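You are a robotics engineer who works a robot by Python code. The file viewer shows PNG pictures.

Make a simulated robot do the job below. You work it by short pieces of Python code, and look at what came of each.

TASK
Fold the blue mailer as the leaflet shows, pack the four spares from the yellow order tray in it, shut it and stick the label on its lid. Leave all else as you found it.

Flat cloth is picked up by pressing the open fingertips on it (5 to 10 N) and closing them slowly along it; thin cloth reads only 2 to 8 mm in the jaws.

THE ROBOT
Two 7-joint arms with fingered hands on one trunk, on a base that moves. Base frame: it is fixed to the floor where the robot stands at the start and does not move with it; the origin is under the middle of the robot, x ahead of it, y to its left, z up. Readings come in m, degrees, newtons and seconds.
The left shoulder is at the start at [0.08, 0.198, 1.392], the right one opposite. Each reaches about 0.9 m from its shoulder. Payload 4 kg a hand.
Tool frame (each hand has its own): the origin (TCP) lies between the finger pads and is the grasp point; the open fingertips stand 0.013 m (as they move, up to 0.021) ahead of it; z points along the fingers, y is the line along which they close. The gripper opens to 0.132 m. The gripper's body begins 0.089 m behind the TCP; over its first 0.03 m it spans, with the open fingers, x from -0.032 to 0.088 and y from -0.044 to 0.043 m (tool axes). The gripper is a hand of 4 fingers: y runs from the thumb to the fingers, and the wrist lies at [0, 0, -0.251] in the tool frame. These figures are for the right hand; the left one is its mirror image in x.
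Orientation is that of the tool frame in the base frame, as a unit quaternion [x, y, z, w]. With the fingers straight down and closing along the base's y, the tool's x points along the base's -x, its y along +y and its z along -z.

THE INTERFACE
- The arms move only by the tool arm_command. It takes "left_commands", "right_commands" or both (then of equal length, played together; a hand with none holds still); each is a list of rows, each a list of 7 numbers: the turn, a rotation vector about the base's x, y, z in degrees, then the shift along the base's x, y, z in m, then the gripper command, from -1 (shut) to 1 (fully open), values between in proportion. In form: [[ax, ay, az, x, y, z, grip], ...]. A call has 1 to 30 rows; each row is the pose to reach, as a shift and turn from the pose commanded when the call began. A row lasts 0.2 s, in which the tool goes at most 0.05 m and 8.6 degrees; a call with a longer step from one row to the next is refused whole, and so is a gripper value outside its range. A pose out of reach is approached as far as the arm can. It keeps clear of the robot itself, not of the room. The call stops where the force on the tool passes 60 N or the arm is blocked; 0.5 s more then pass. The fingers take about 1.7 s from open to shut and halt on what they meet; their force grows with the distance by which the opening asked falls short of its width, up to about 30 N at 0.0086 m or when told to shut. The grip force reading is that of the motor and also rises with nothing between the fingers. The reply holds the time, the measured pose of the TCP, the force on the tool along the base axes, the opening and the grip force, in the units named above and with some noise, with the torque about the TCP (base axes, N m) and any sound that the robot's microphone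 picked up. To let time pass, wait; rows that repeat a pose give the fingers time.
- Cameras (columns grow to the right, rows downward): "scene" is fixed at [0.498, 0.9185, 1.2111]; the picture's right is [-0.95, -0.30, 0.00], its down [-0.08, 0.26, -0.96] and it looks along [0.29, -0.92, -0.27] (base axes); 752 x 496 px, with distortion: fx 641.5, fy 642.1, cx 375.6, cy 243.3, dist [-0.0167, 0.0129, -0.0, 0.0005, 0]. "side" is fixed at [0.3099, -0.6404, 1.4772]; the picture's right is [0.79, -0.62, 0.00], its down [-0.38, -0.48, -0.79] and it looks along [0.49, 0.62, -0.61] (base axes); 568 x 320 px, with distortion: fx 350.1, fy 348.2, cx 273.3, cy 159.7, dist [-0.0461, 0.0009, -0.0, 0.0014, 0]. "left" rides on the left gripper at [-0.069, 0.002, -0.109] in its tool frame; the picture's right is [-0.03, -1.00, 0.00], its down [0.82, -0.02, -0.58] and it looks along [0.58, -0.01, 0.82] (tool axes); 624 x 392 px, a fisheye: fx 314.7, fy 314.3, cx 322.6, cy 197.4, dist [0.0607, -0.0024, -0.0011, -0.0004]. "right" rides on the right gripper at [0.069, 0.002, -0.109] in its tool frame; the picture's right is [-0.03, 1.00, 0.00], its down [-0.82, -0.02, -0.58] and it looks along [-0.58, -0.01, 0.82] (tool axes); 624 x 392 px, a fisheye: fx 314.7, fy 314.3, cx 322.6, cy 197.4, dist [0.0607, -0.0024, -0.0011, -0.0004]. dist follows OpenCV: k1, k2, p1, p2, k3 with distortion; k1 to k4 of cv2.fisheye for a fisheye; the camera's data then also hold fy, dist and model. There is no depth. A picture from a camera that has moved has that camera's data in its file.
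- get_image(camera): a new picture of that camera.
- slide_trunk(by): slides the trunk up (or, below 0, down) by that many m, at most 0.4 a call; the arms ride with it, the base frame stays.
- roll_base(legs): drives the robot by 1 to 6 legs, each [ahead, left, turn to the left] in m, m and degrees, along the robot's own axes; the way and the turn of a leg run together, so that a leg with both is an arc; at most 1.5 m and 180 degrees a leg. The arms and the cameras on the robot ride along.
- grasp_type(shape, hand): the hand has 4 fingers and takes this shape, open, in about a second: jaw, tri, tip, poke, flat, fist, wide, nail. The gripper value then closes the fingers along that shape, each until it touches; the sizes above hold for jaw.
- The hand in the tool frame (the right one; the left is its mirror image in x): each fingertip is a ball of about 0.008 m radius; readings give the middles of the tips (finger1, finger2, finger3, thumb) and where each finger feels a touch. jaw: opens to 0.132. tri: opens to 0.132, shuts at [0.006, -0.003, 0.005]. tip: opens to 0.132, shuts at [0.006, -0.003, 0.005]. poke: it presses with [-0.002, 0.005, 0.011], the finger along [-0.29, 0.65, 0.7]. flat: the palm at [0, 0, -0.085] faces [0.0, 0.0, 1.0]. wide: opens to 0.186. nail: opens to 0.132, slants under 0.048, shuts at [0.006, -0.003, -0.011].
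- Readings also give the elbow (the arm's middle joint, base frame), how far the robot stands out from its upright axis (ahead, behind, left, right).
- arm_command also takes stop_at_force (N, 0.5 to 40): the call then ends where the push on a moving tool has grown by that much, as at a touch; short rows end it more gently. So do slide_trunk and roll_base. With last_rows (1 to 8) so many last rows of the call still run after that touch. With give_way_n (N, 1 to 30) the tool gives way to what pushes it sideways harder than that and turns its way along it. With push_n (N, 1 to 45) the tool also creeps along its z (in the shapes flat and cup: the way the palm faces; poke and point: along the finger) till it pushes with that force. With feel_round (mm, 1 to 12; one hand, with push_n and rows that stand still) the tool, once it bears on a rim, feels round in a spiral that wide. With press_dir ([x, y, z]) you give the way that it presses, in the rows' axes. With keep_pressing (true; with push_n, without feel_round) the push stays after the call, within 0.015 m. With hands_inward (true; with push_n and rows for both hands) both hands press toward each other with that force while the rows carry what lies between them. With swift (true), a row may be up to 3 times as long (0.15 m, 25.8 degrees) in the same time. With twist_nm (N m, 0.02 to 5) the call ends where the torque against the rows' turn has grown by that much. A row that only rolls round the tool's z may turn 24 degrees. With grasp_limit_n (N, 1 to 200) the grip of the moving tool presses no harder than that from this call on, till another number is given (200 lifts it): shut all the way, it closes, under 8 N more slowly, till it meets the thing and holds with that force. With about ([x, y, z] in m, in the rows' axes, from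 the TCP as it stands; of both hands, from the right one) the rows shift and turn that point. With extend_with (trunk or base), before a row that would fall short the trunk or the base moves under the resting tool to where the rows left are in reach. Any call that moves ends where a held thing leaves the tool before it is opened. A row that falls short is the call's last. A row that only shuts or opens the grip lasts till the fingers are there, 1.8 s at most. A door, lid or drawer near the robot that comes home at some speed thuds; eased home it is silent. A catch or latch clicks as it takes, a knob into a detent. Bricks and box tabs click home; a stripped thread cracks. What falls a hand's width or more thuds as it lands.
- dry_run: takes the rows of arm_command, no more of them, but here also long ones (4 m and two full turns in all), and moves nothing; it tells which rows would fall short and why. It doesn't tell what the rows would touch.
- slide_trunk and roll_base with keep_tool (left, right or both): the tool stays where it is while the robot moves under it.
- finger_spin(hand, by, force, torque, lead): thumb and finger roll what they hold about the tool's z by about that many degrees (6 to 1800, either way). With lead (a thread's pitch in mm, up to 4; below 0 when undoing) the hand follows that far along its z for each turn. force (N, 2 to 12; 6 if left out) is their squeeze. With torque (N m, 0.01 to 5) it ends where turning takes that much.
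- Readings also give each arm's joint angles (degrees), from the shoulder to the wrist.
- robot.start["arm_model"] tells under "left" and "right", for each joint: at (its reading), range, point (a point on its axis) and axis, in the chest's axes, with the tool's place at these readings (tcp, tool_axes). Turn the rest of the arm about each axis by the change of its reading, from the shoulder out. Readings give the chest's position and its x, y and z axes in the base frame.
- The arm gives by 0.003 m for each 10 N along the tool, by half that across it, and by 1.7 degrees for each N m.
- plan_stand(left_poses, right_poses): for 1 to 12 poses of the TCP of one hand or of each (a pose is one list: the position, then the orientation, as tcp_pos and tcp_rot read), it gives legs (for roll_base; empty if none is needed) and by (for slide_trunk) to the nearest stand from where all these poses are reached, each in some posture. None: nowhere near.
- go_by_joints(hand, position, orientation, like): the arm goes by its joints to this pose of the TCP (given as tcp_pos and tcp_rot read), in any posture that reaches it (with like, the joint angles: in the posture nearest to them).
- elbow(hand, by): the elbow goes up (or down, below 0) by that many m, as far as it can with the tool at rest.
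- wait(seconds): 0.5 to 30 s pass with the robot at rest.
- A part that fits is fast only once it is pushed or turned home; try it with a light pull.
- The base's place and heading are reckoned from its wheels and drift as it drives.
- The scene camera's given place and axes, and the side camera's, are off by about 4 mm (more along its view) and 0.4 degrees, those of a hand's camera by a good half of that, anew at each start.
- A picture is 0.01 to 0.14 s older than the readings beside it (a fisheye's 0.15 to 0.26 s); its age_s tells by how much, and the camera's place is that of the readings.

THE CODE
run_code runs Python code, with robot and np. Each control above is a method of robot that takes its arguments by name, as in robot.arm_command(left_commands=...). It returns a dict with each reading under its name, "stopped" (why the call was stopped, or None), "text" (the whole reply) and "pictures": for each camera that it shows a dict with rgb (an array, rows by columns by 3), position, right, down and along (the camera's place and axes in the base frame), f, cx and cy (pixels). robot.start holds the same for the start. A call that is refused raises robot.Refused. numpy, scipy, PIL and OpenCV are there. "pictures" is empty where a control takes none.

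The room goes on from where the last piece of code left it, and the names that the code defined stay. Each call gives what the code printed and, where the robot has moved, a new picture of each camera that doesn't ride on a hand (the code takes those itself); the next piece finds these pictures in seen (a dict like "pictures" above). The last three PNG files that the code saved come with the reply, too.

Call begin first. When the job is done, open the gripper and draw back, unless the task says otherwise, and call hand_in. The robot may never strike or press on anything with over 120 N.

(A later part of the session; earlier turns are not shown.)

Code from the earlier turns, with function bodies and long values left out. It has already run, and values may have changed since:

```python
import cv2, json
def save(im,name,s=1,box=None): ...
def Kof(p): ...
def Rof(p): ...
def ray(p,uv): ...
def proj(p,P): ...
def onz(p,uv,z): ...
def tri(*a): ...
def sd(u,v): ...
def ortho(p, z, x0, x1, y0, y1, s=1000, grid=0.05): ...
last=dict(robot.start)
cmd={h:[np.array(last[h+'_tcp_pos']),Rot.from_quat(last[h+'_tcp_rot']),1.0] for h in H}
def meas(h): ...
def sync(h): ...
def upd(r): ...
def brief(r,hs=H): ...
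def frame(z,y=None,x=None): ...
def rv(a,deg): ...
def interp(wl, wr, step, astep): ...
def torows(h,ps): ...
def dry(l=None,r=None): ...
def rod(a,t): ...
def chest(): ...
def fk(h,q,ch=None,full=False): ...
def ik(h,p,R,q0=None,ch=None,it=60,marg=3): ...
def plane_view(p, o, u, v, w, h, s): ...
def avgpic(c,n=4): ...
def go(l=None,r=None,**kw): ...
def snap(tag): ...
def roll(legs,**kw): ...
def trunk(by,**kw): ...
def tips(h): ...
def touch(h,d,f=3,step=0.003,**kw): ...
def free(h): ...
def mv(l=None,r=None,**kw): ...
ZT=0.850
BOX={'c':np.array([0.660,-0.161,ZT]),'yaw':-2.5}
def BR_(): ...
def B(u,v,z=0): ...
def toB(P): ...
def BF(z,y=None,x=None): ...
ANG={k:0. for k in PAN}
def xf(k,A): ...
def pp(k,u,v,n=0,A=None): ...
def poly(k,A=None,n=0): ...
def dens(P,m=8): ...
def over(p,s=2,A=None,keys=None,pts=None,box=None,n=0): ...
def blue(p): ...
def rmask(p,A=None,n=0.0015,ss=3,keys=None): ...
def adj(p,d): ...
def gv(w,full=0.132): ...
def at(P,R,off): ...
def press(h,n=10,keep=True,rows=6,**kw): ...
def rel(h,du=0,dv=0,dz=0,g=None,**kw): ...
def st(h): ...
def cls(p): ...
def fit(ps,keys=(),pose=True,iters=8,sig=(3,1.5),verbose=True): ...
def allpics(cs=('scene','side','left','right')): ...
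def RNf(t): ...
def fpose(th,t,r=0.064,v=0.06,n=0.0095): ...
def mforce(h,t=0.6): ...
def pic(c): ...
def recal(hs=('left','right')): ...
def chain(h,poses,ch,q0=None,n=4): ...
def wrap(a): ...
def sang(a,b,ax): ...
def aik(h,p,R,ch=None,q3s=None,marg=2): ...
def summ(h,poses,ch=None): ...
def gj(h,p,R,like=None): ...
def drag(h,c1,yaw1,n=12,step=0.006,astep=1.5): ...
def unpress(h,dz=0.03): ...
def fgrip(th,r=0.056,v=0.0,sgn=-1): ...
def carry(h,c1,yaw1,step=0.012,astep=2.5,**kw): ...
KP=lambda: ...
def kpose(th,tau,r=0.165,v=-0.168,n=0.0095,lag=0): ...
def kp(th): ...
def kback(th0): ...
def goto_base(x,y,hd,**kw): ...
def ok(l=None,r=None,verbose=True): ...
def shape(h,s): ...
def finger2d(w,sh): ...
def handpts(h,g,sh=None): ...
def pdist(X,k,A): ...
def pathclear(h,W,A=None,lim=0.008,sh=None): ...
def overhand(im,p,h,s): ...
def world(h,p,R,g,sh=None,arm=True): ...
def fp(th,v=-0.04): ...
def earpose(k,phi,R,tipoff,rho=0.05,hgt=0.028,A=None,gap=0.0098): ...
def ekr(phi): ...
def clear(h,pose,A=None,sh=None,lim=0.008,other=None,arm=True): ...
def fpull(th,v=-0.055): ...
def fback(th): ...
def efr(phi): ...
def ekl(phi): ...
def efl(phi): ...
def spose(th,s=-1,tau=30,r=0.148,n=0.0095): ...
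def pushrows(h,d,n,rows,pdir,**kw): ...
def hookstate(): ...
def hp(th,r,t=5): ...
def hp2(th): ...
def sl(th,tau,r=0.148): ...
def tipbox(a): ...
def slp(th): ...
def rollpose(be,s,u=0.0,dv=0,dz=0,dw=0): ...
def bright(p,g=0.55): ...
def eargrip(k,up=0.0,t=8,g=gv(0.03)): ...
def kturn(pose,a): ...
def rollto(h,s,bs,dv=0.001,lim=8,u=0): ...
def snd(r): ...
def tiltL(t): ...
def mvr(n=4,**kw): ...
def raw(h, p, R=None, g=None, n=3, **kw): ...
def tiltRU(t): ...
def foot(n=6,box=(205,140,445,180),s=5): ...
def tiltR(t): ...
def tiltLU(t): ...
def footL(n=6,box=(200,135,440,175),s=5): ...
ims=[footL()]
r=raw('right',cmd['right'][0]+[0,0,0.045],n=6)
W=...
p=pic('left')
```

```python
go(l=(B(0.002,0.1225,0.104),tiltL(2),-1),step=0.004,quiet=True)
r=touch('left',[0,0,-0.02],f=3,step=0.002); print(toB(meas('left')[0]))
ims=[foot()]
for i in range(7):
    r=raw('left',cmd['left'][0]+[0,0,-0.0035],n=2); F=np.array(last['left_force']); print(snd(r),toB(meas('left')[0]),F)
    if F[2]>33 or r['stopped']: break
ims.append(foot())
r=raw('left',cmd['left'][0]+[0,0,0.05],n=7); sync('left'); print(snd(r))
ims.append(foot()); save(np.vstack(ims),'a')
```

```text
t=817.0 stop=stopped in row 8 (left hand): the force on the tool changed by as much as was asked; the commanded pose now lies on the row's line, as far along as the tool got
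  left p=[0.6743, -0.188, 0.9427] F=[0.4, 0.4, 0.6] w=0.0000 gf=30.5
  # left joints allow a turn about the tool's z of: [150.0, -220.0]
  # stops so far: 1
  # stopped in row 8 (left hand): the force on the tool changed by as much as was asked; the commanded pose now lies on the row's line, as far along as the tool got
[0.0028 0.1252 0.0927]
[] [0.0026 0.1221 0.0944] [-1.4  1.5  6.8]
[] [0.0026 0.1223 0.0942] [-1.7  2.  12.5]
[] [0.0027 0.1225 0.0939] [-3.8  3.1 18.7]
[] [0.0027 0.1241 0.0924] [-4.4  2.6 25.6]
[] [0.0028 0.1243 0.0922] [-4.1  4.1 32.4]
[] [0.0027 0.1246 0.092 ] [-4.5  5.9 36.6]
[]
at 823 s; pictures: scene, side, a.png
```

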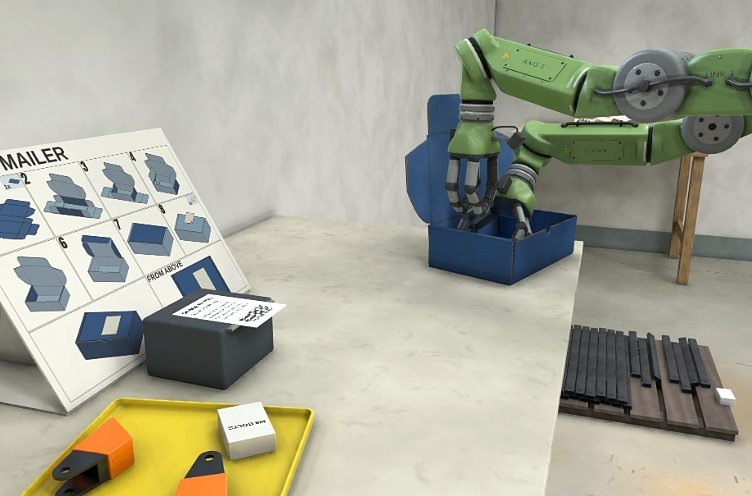

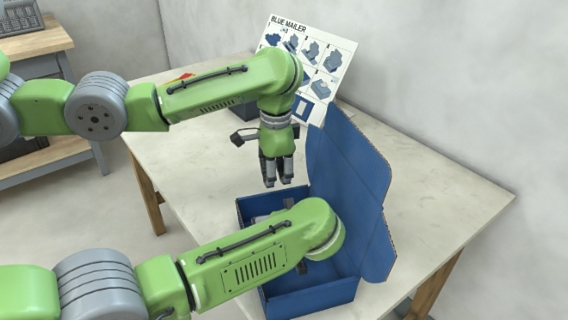

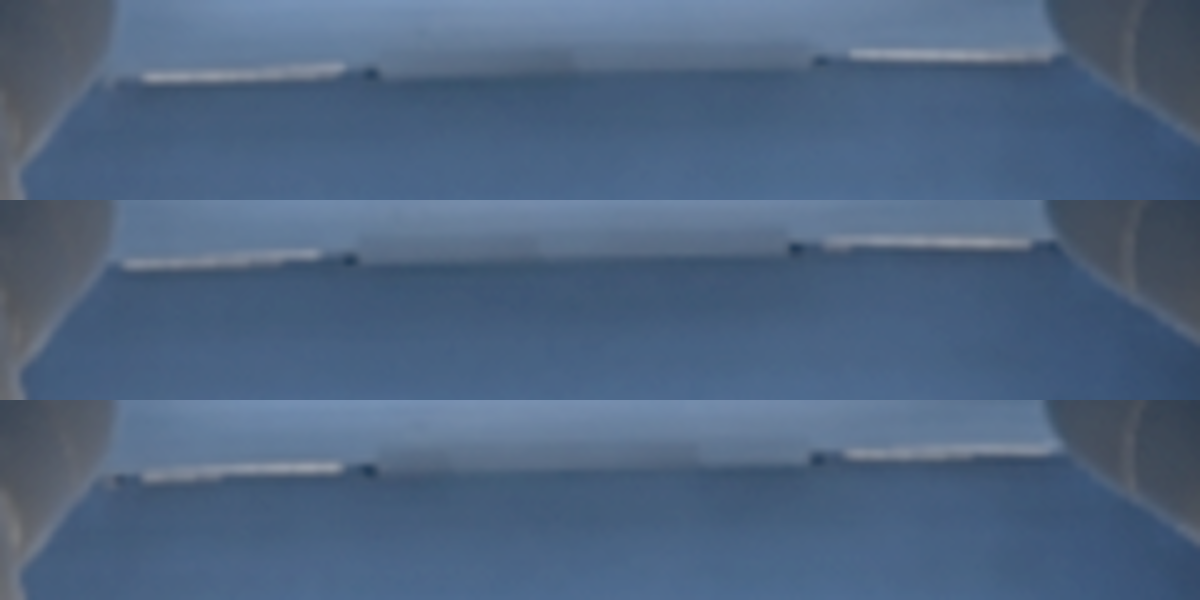

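```python
W=[(B(0,0.045,0.055),tiltRU(42),None),(B(0,0.0,0.10),tiltRU(30),None),(B(0,-0.06,0.14),tiltRU(10),gv(0.04)),(B(-0.03,-0.12,0.17),BF((0,0,-1),y=(-1,1,0)),None),(B(-0.05,-0.20,0.19),BF((0,0,-1),y=(0,1,0)),None)]
go(r=W,step=0.015,astep=6,quiet=True)
LU=BF((0,0,-1),y=(-1,0,0))
W=[(B(-0.04,0.09,0.13),BF((0,0,-1),y=(-1,-1,0)),gv(0.04)),(B(-0.0835,0.045,0.12),LU,None)]
go(l=W,step=0.015,astep=6)
P=allpics(); fit([P['scene'],P['side'],P['left'],P['right']],['lid'])
save(over(bright(P['left']),2),'a')
```

```text
t=832.4 stop=None
  left p=[0.5619, -0.2278, 0.9698] F=[-0.4, 0.8, 0.7] w=0.0393 gf=0.1
  # left joints allow a turn about the tool's z of: [80.0, -290.0]
  # stops so far: 1
fit {'x': 0.6171, 'y': -0.3022, 'yaw': -22.6937, 'lid': -8.5545} cost 1435.0
at 832 s; pictures: scene, side, a.png
```

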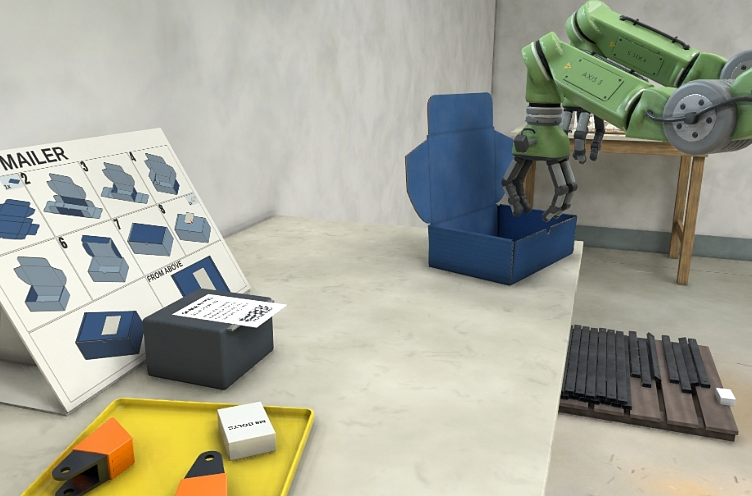

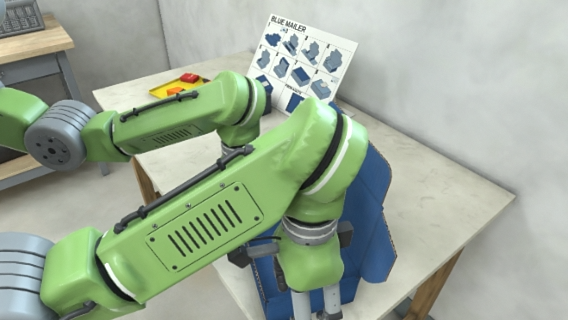

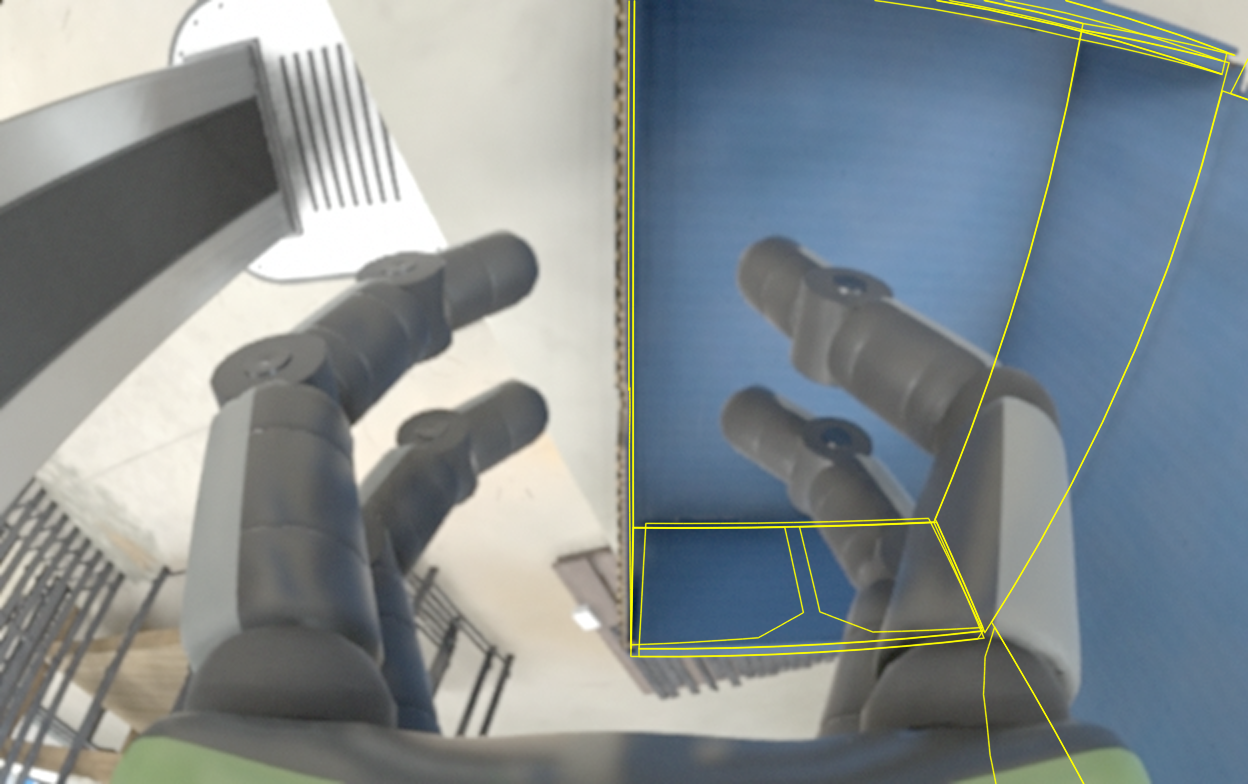

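```python
go(l=(B(-0.085,0.035,0.11),BF((0,0,-1),y=(-1,0,0)),None),step=0.01,quiet=True)
go(l=(B(-0.085,0.035,0.045),None,None),step=0.01,quiet=True)
r=mvr(l=(None,None,-1),grasp_limit_n=25); r=robot.wait(seconds=0.7); upd(r); brief(r,['left'])
r=raw('left',cmd['left'][0]+[0,0,0.002],n=2)
p0,R0=meas('left'); c0=BOX['c'].copy(); y0=BOX['yaw']
r=roll([[0,0,19.7]]); print(snd(r))
r=goto_base(0.10,0.05,0)
p1,R1=meas('left'); dy=(R1*R0.inv()).as_rotvec(degrees=True)[2]
BOX['c']=p1+rv('z',dy).apply(c0-p0); BOX['c'][2]=ZT; BOX['yaw']=y0+dy; print(BOX)
P=allpics(); save(over(P['scene'],2),'a'); save(over(bright(P['left']),2),'b')
```

```text
t=837.8 stop=None
  left p=[0.5512, -0.2375, 0.8948] F=[-0.6, 0.8, -0.8] w=0.0039 gf=24.7
  # left_mean force: [0.23, -0.09, -0.13]
  # left_touch: [[-0.0183, -0.0018, 0.0026], [0.0176, -0.0008, 0.0048], [0.0181, -0.0047, 0.0054], [-0.0182, -0.0038, 0.0045]]
  # right_mean force: [-0.16, -0.07, 0.01]
  # stops so far: 1
t=840.2 stop=None
  left p=[0.5629, -0.0829, 0.897] F=[0.4, 0.8, -0.4] w=0.0040 gf=25.7
  right p=[0.5894, -0.3174, 1.0397] F=[-0.1, -0.1, -0.3] w=0.0394 gf=0.1
  # left_touch: [[-0.0179, -0.001, 0.0046], [0.0178, -0.0006, 0.0044], [0.0179, -0.004, 0.0049], [-0.0185, -0.0038, 0.0038]]
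  # stops so far: 1
[0.1142, -0.1245, 0.6] [0.1172, -0.1262, 1.3687]
[]
t=842.0 stop=None
  left p=[0.551, 0.0839, 0.8964] F=[0.2, -0.7, 0.3] w=0.0040 gf=25.2
  right p=[0.5747, -0.1508, 1.0399] F=[-0.4, 0.0, 0.0] w=0.0394 gf=0.1
  # left_touch: [[-0.0177, -0.0008, 0.0036], [0.0183, -0.0005, 0.0044], [0.018, -0.0037, 0.0057], [-0.0191, -0.0041, 0.0031]]
  # stops so far: 1
[0.0993, 0.054, -0.8] [0.1058, 0.0469, 1.3705]
{'c': array([0.634 , 0.0492, 0.85  ]), 'yaw': np.float64(-3.756284715367851)}
at 842 s; pictures: scene, side, a.png, b.png
```

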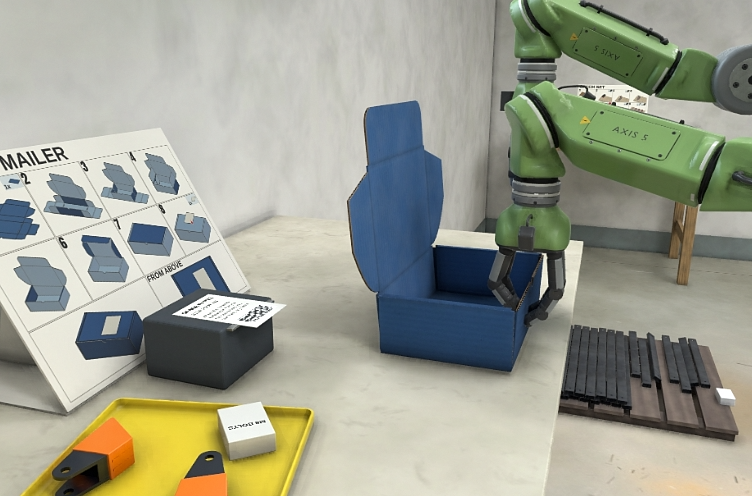

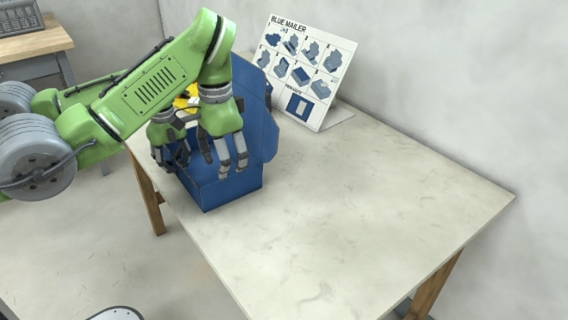

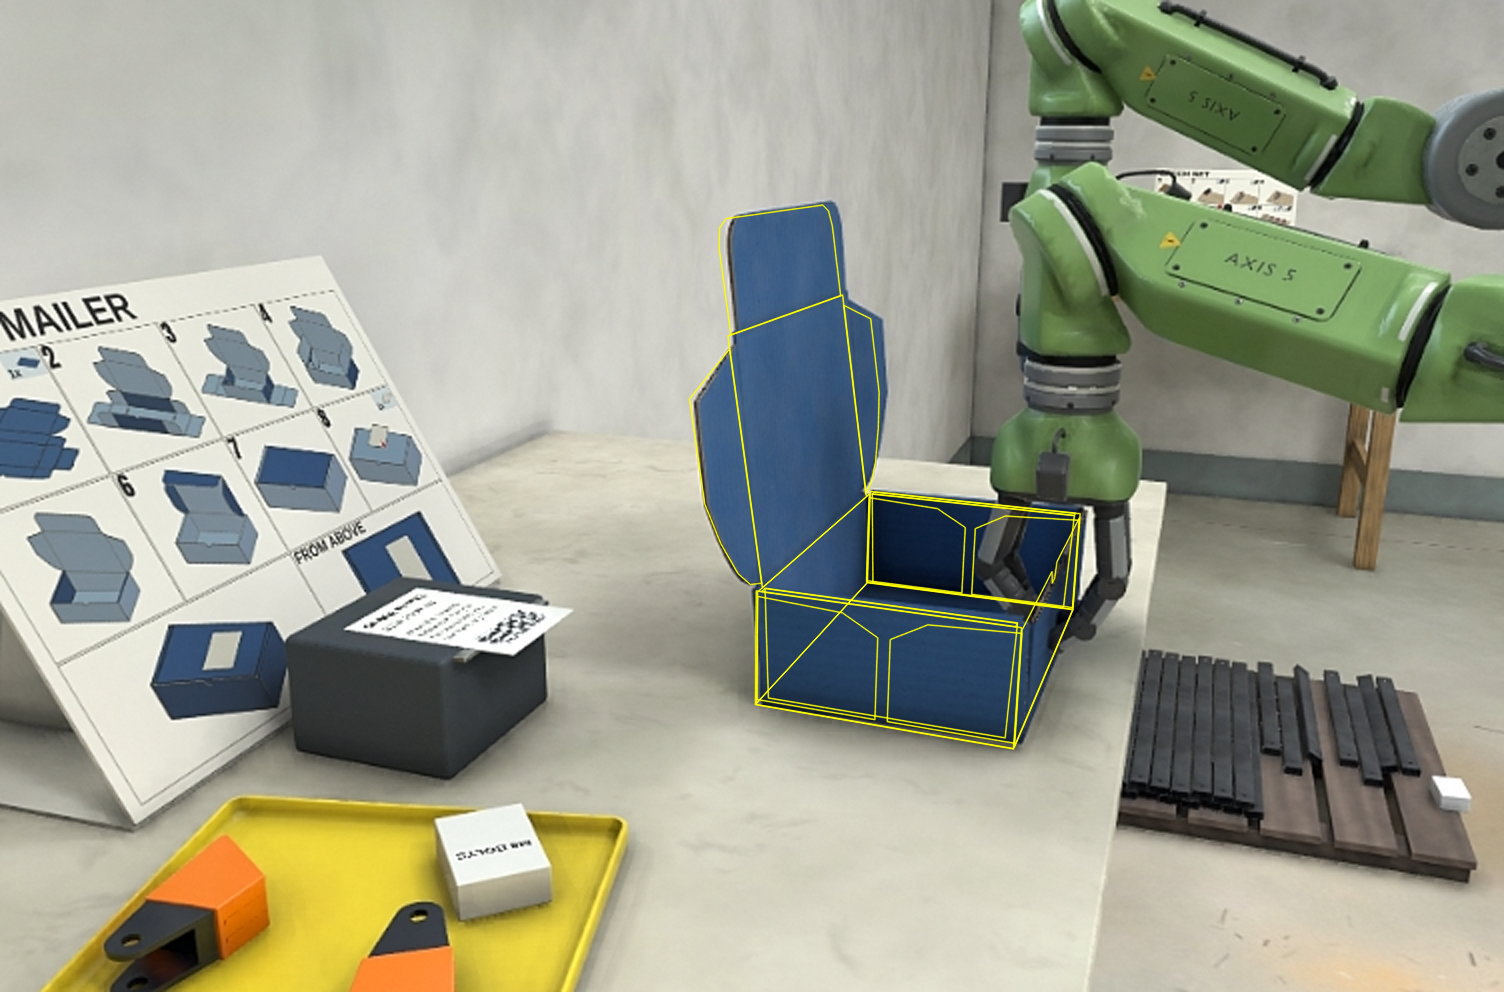

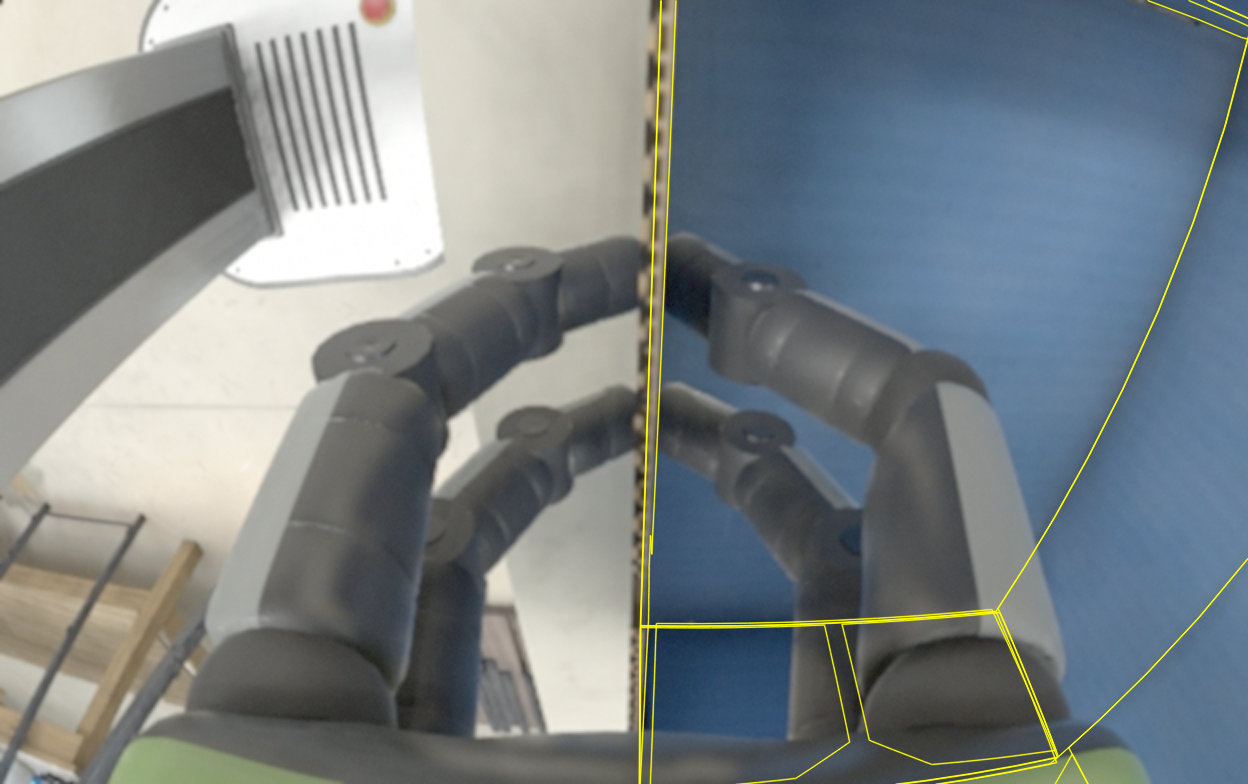

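```python
r=touch('left',[0,0,-0.015],f=4,step=0.002)
r=raw('left',cmd['left'][0]+[0,0,-0.003],n=2); print(last['left_force'])
BOX['yaw']=float(BOX['yaw'])
P=allpics(); fit([P['scene'],P['side'],P['right']],['lid','T']); print(toB(meas('left')[0]))
def tgrip(T,lid=None,d=0.042,v=-0.099,dv=0,g=None,tw=0):
    A={**ANG,'T':T}
    if lid is not None: A['lid']=lid
    p=pp('T',0.322+d,v,0,A); e=pp('T',0.322+d+1,v,0,A)-p; V=BR_().apply([0,1,0])
    return (p+V*dv,frame(V,x=e),g)
ps=tgrip(0); print(toB(ps[0]),ps[1].as_matrix().round(2))
print(summ('right',[tgrip(t) for t in (0,30,60,95)]))
W=[(B(0.0,-0.22,0.24),BF((0,0.7,-0.7),y=(0,0.7,0.7)),None),(B(0.07,-0.20,0.28),BF((0,1,-0.2),y=(0.7,0,0.7)),None),tgrip(0,dv=-0.06),tgrip(0)]+[tgrip(t) for t in (30,60,95)]
print(ok(None,W))
save(over(P['scene'],2),'a'); save(over(bright(P['right']),2),'b')
```

```text
t=843.9 stop=stopped in row 4 (left hand): the force on the tool changed by as much as was asked; the commanded pose now lies on the row's line, as far along as the tool got
  left p=[0.5513, 0.0879, 0.8946] F=[0.3, 0.5, 0.6] w=0.0040 gf=24.7
  # left_touch: [[-0.0182, -0.0008, 0.0034], [0.0183, -0.0012, 0.0041], [0.0173, -0.0041, 0.0056], [-0.0195, -0.0043, 0.0043]]
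  # left joints allow a turn about the tool's z of: [60.0, -290.0]
  # stops so far: 1
  # stopped in row 4 (left hand): the force on the tool changed by as much as was asked; the commanded pose now lies on the row's line, as far along as the tool got
[0.4, 0.7, 4.4]
fit {'x': 0.635, 'y': 0.0453, 'yaw': -3.9937, 'lid': -5.2844, 'T': -2.4508} cost 1128.2
[-0.0865  0.0366  0.0444]
[ 0.1023 -0.099   0.2811] [[ 0.09  0.99  0.07]
 [-0.01 -0.07  1.  ]
 [ 1.   -0.09 -0.  ]]
17/17 20/20 21/21 20/20
True
at 844 s; pictures: scene, side, a.png, b.png
```

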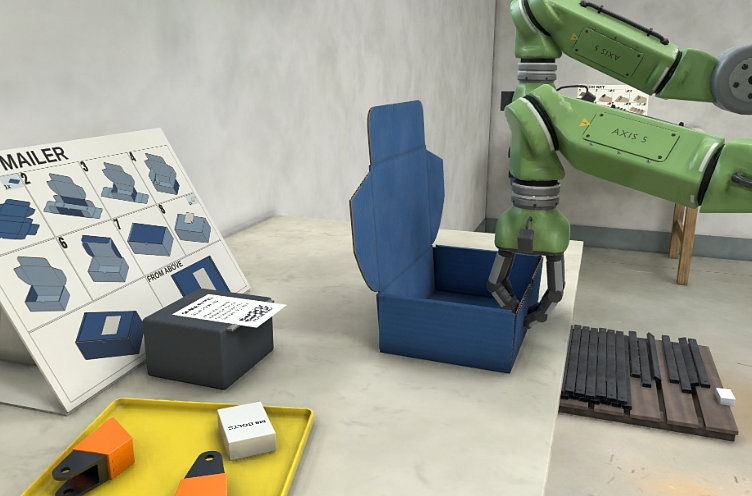

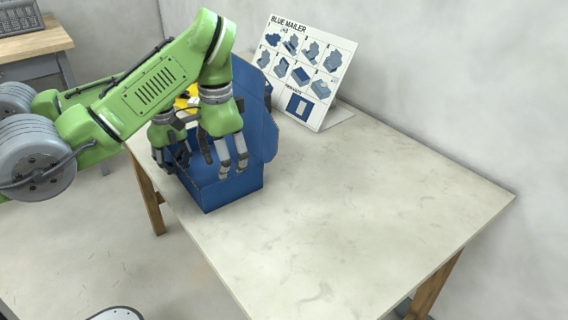

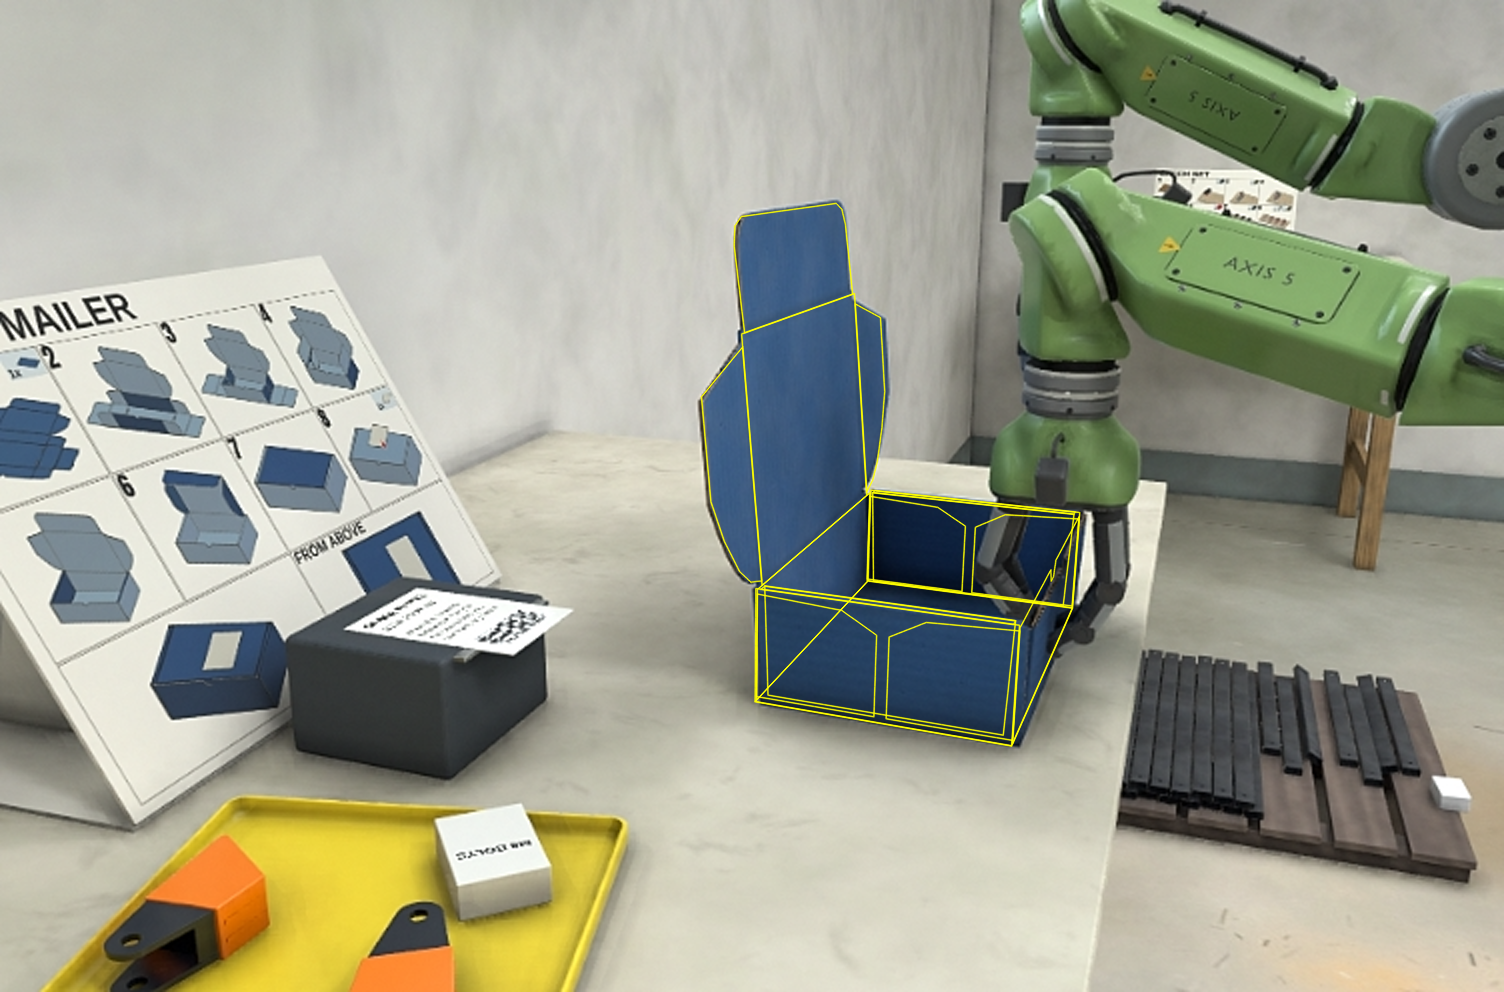

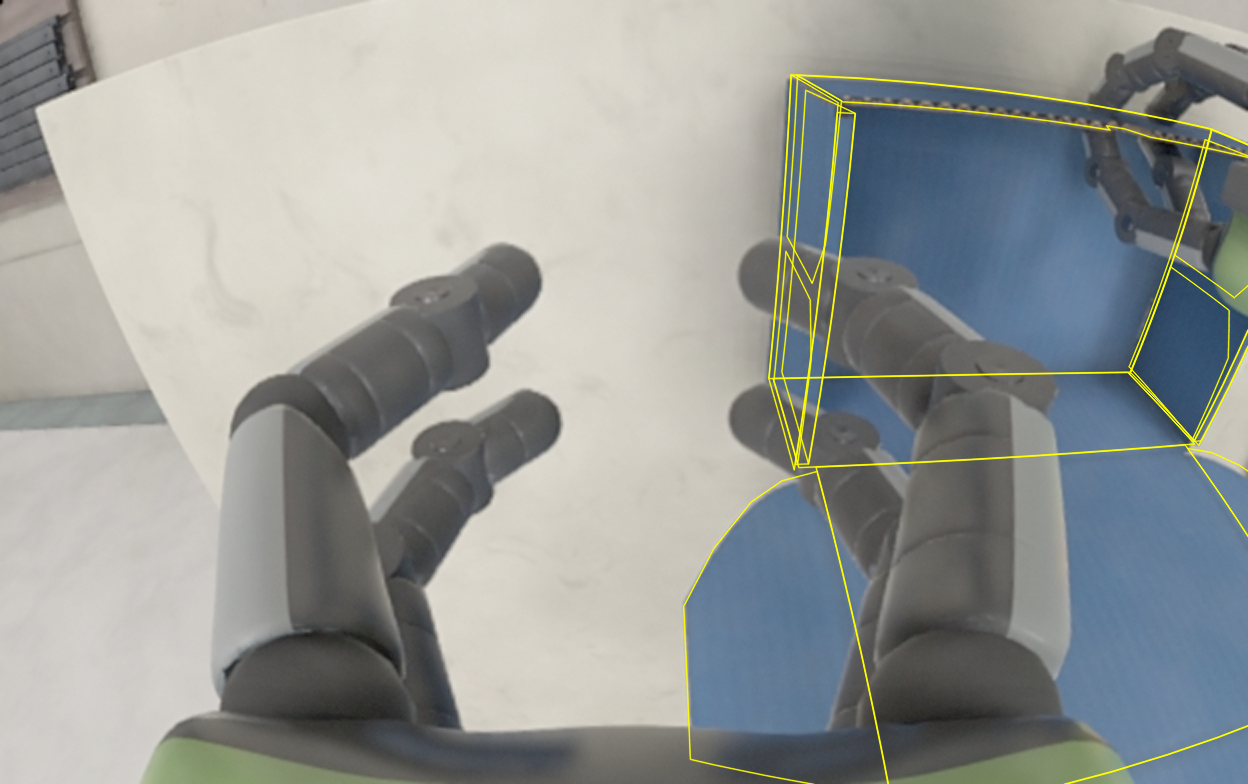

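```python
W=[(B(0.0,-0.22,0.24),BF((0,0.7,-0.7),y=(0,0.7,0.7)),None),(B(0.07,-0.22,0.28),BF((0,1,-0.2),y=(0.7,0,0.7)),None),tgrip(0,dv=-0.06,g=gv(0.04))]
pathclear('right',W+[tgrip(0)],lim=0.012)
go(r=W,step=0.02,astep=6)
P=allpics(); fit([P['scene'],P['side'],P['right']],['lid','T'],pose=False)
save(over(bright(P['right']),2),'b')
for t in (60,80,95,100): print(t,clear('right',tgrip(t,g=-1),A={'T':t},lim=0.008))
```

```text
right path of 31 {}
t=850.8 stop=None
  right p=[0.7247, -0.1198, 1.1313] F=[0.0, 0.0, 0.0] w=0.0394 gf=0.0
  # left_touch: [[-0.0185, -0.0014, 0.004], [0.0177, -0.0012, 0.0039], [0.0176, -0.0046, 0.0035], [-0.0195, -0.0031, 0.0041]]
  # right joints allow a turn about the tool's z of: [120.0, -230.0]
  # stops so far: 1
fit {'lid': -7.3243, 'T': 6.0913} cost 1337.9
60 {'tip+1/T': -2, 'dist+1/T': 5, 'tip-1/T': -1, 'dist-1/T': 5}
80 {'tip+1/T': -1, 'dist+1/T': 5, 'tip-1/T': -2, 'dist-1/T': 5}
95 {'tip+1/T': -1, 'dist+1/T': 5, 'tip-1/T': -2, 'dist-1/T': 5, 'body/fR': 8}
100 {'tip+1/T': -2, 'dist+1/T': 5, 'tip-1/T': -2, 'dist-1/T': 5, 'mid-1/fR': 7, 'prox-1/fR': 7, 'body/fR': 6}
at 851 s; pictures: scene, side, b.png
```

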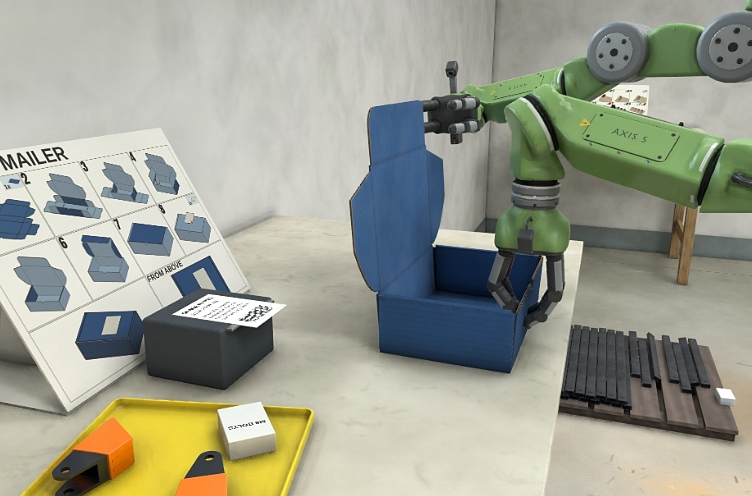

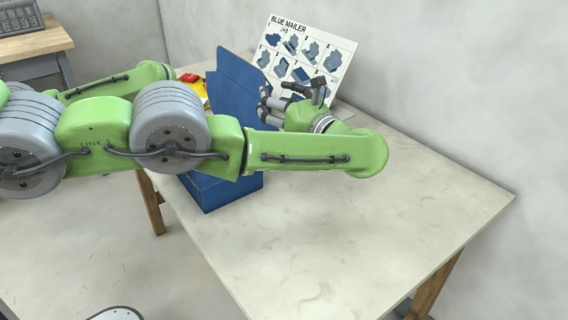

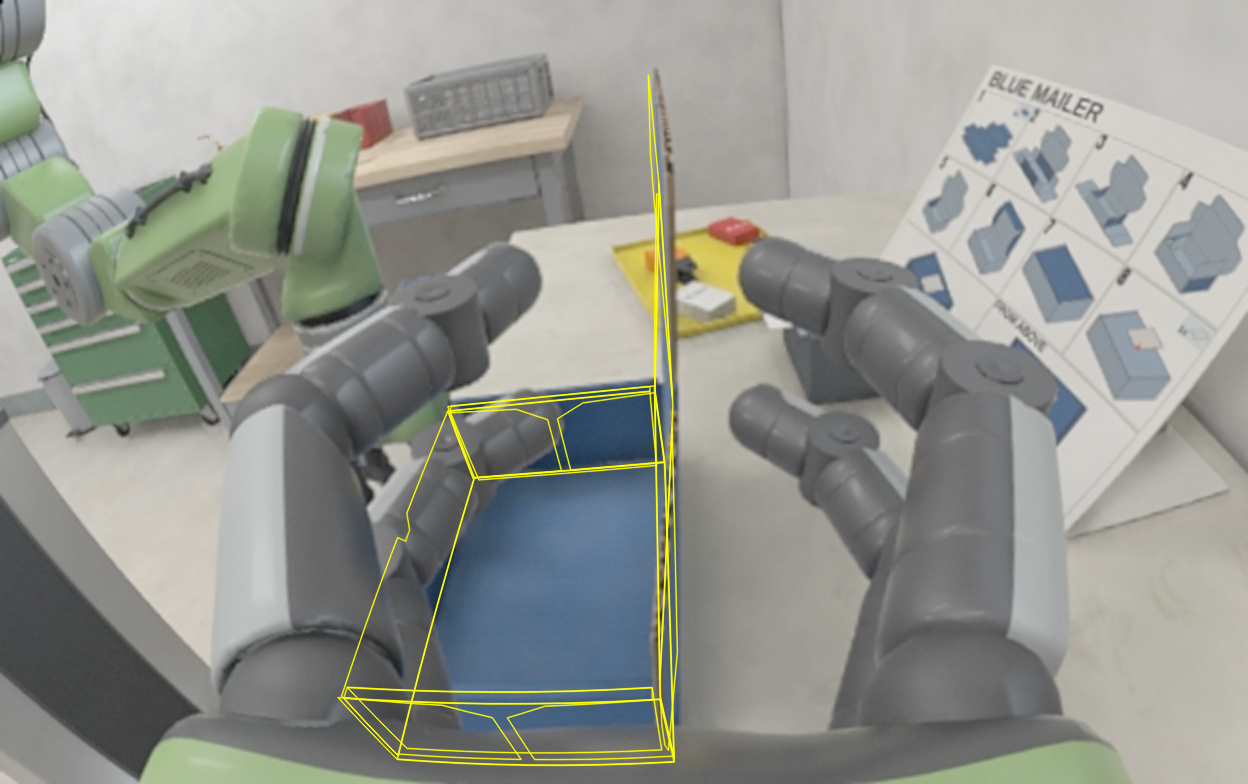

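```python
ANG.update(lid=-6.8,T=0)
go(r=tgrip(0),step=0.008,quiet=True)
r=mvr(r=(None,None,-1),grasp_limit_n=200); r=robot.wait(seconds=0.7); upd(r); print(last['right_touch'],last['right_force'])
save(over(bright(pic('right')),2,keys=['T']),'a')
for t in (15,30,45,60,75):
    r=mvr(r=[tgrip(t-7.5),tgrip(t)],step=0.005,astep=4); print(t,snd(r),last['right_force'],last['right_moment'],last['right_touch'],last['left_force'])
    if np.linalg.norm(last['right_force'])>10: break
ANG['T']=t
save(over(pic('scene'),3,box=(300,60,600,380)),'b')
```

```text
[[0.0178, 0.0052, 0.0047], [-0.018, 0.0056, 0.0047], [-0.0179, 0.0016, 0.0028], [0.0193, 0.0022, 0.0053]] [0.7, 1.7, -0.7]
15 [] [-1.0, 0.0, 0.4] [0.02, 0.17, -0.02] [[0.0194, 0.005, 0.0059], [-0.0182, 0.0046, 0.0045], [-0.0185, 0.001, 0.003], [0.019, 0.0013, 0.0042]] [0.5, 0.4, 5.2]
30 [] [-1.1, 1.1, 2.4] [0.04, 0.29, -0.05] [[0.0192, 0.0046, 0.006], [-0.0181, 0.0032, 0.0043], [-0.0188, 0.0007, 0.0038], [0.0187, 0.0027, 0.0043]] [0.1, -0.4, 5.5]
45 [] [-1.8, -0.4, 4.8] [0.05, 0.22, -0.01] [[0.0192, 0.0056, 0.0053], [-0.0177, 0.0035, 0.004], [-0.0192, -0.0002, 0.0047], [0.018, 0.0023, 0.004]] [1.4, 0.6, 4.6]
60 [] [-0.9, 1.3, 5.8] [0.04, 0.14, 0.02] [[0.0192, 0.0052, 0.0048], [-0.0175, 0.0029, 0.0039], [-0.0189, 0.0, 0.0043], [0.0181, 0.0019, 0.0042]] [0.5, 0.1, 4.8]
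75 [] [-1.8, 0.4, 6.6] [0.08, 0.07, 0.07] [[0.0189, 0.0045, 0.0038], [-0.0181, 0.0029, 0.004], [-0.0196, 0.0003, 0.0031], [0.0178, 0.0016, 0.004]] [1.7, -0.2, 3.9]
at 862 s; pictures: scene, side, a.png, b.png
```

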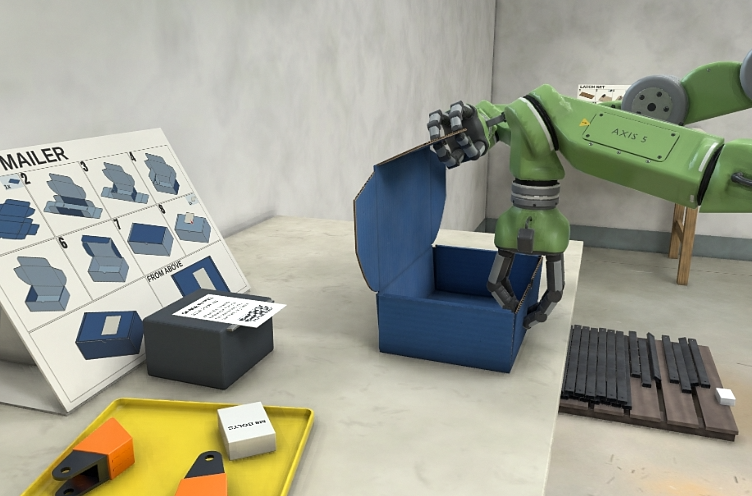

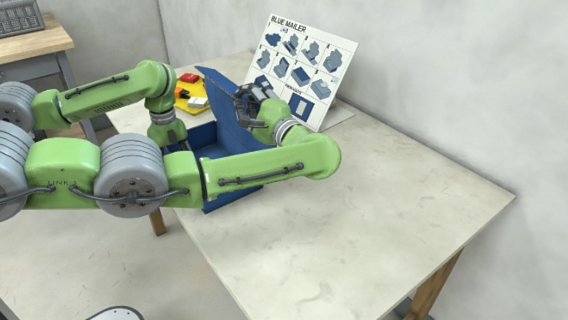

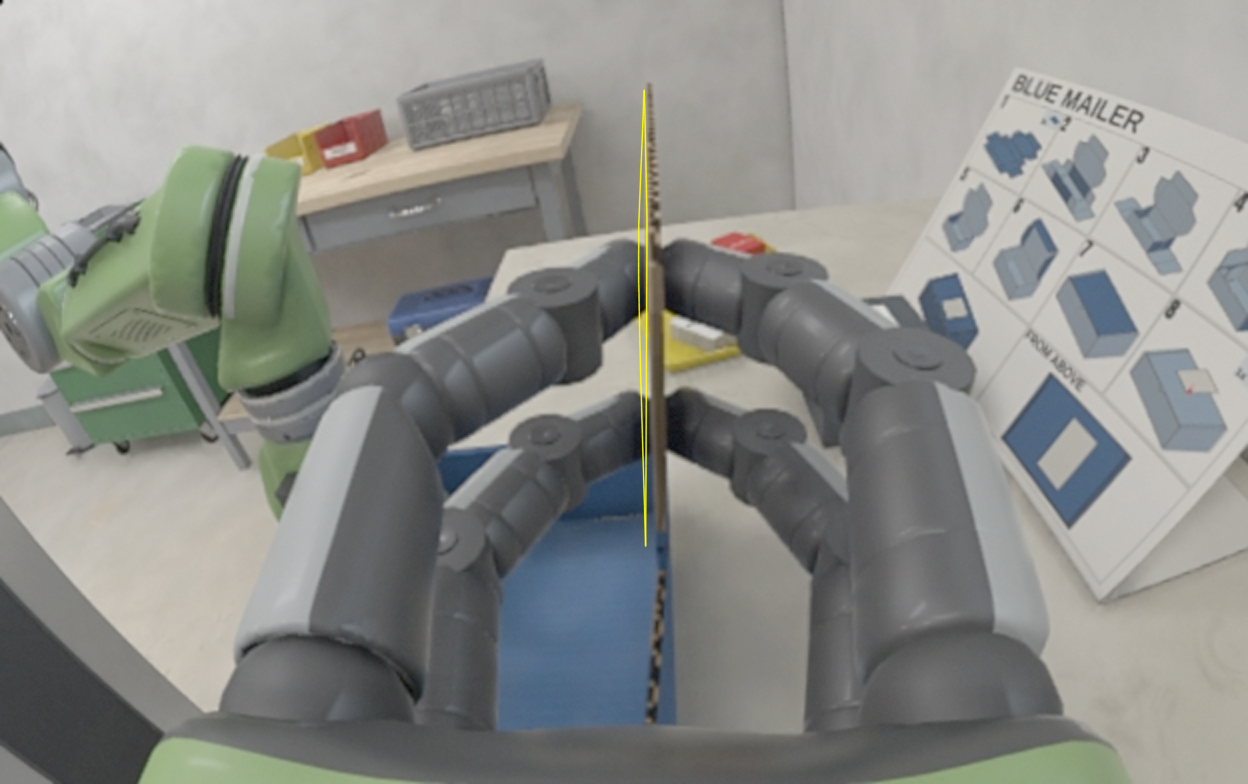

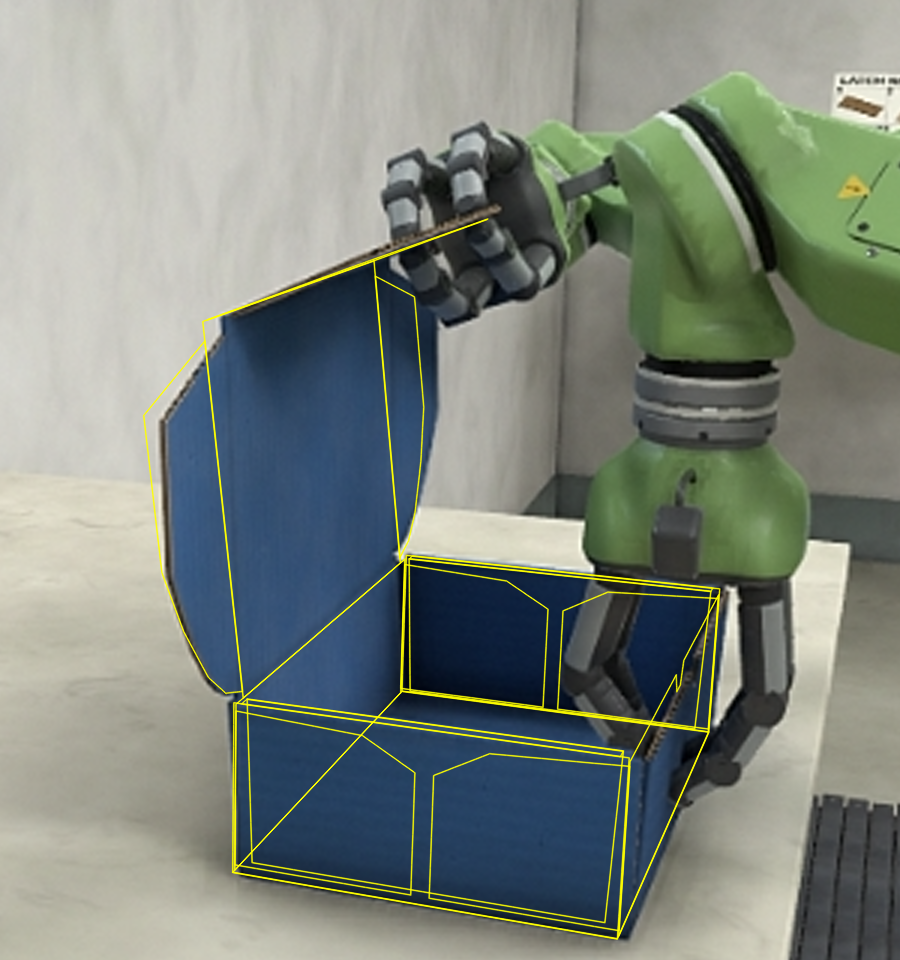

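```python
def up(ps,dz): return (ps[0]+[0,0,dz],ps[1],ps[2])
for t in (87,97):
    r=mvr(r=[up(tgrip(t-5),0.001),up(tgrip(t),0.001)],step=0.005,astep=3); print(t,snd(r),last['right_force'],last['right_moment'],last['right_touch'])
P=allpics(); ANG['T']=95; fit([P['scene'],P['side']],['lid','T'],pose=False)
save(over(P['scene'],3,box=(300,60,600,380)),'a')
ANG['lid']=-6.8
r=mvr(r=[up(tgrip(85),0.001),up(tgrip(74),0.001)],step=0.005,astep=3); print(last['right_force'],last['right_moment'])
r=mvr(r=(None,None,gv(0.04))); r=robot.wait(seconds=0.7); upd(r); brief(r,['right'])
r=mvr(r=tgrip(72,dv=-0.06),step=0.008); brief(r,['right'])
ANG['T']=66; P=allpics(); fit([P['scene'],P['side'],P['right']],['lid','T'],pose=False)
save(over(bright(P['right']),2),'b')
```

```text
87 [] [-0.7, 1.1, 3.6] [0.06, 0.09, 0.05] [[0.0188, 0.0053, 0.0039], [-0.0178, 0.0035, 0.0046], [-0.0191, 0.0002, 0.0027], [0.0181, 0.002, 0.0041]]
97 [] [0.3, 0.6, 5.1] [0.04, 0.05, 0.01] [[0.0183, 0.0051, 0.0042], [-0.0184, 0.0034, 0.0041], [-0.0189, -0.0001, 0.0031], [0.019, 0.0017, 0.0049]]
fit {'lid': -3.1813, 'T': 87.0798} cost 1106.8
[-0.8, 0.6, 3.1] [0.03, -0.03, -0.01]
t=868.5 stop=None
  right p=[0.6933, -0.0573, 1.1057] F=[-0.9, 0.4, -0.3] w=0.0408 gf=0.1
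  # left_mean force: [0.08, 0.3, 5.15]
  # left_touch: [[-0.0179, -0.0009, 0.0042], [0.0179, -0.0009, 0.004], [0.0183, -0.0033, 0.0035], [-0.0189, -0.0042, 0.0036]]
  # right_mean force: [0.22, 0.3, 0.2]
  # stops so far: 1
t=870.6 stop=None
  right p=[0.6883, -0.1171, 1.1055] F=[-0.4, 0.2, -0.8] w=0.0408 gf=0.1
  # left_touch: [[-0.0187, -0.0012, 0.0038], [0.0183, -0.0015, 0.005], [0.0187, -0.0033, 0.0041], [-0.0191, -0.0042, 0.004]]
  # right joints allow a turn about the tool's z of: [190.0, -160.0]
  # stops so far: 1
fit {'lid': -5.8482, 'T': 57.8395} cost 1519.2
at 871 s; pictures: scene, side, a.png, b.png
```

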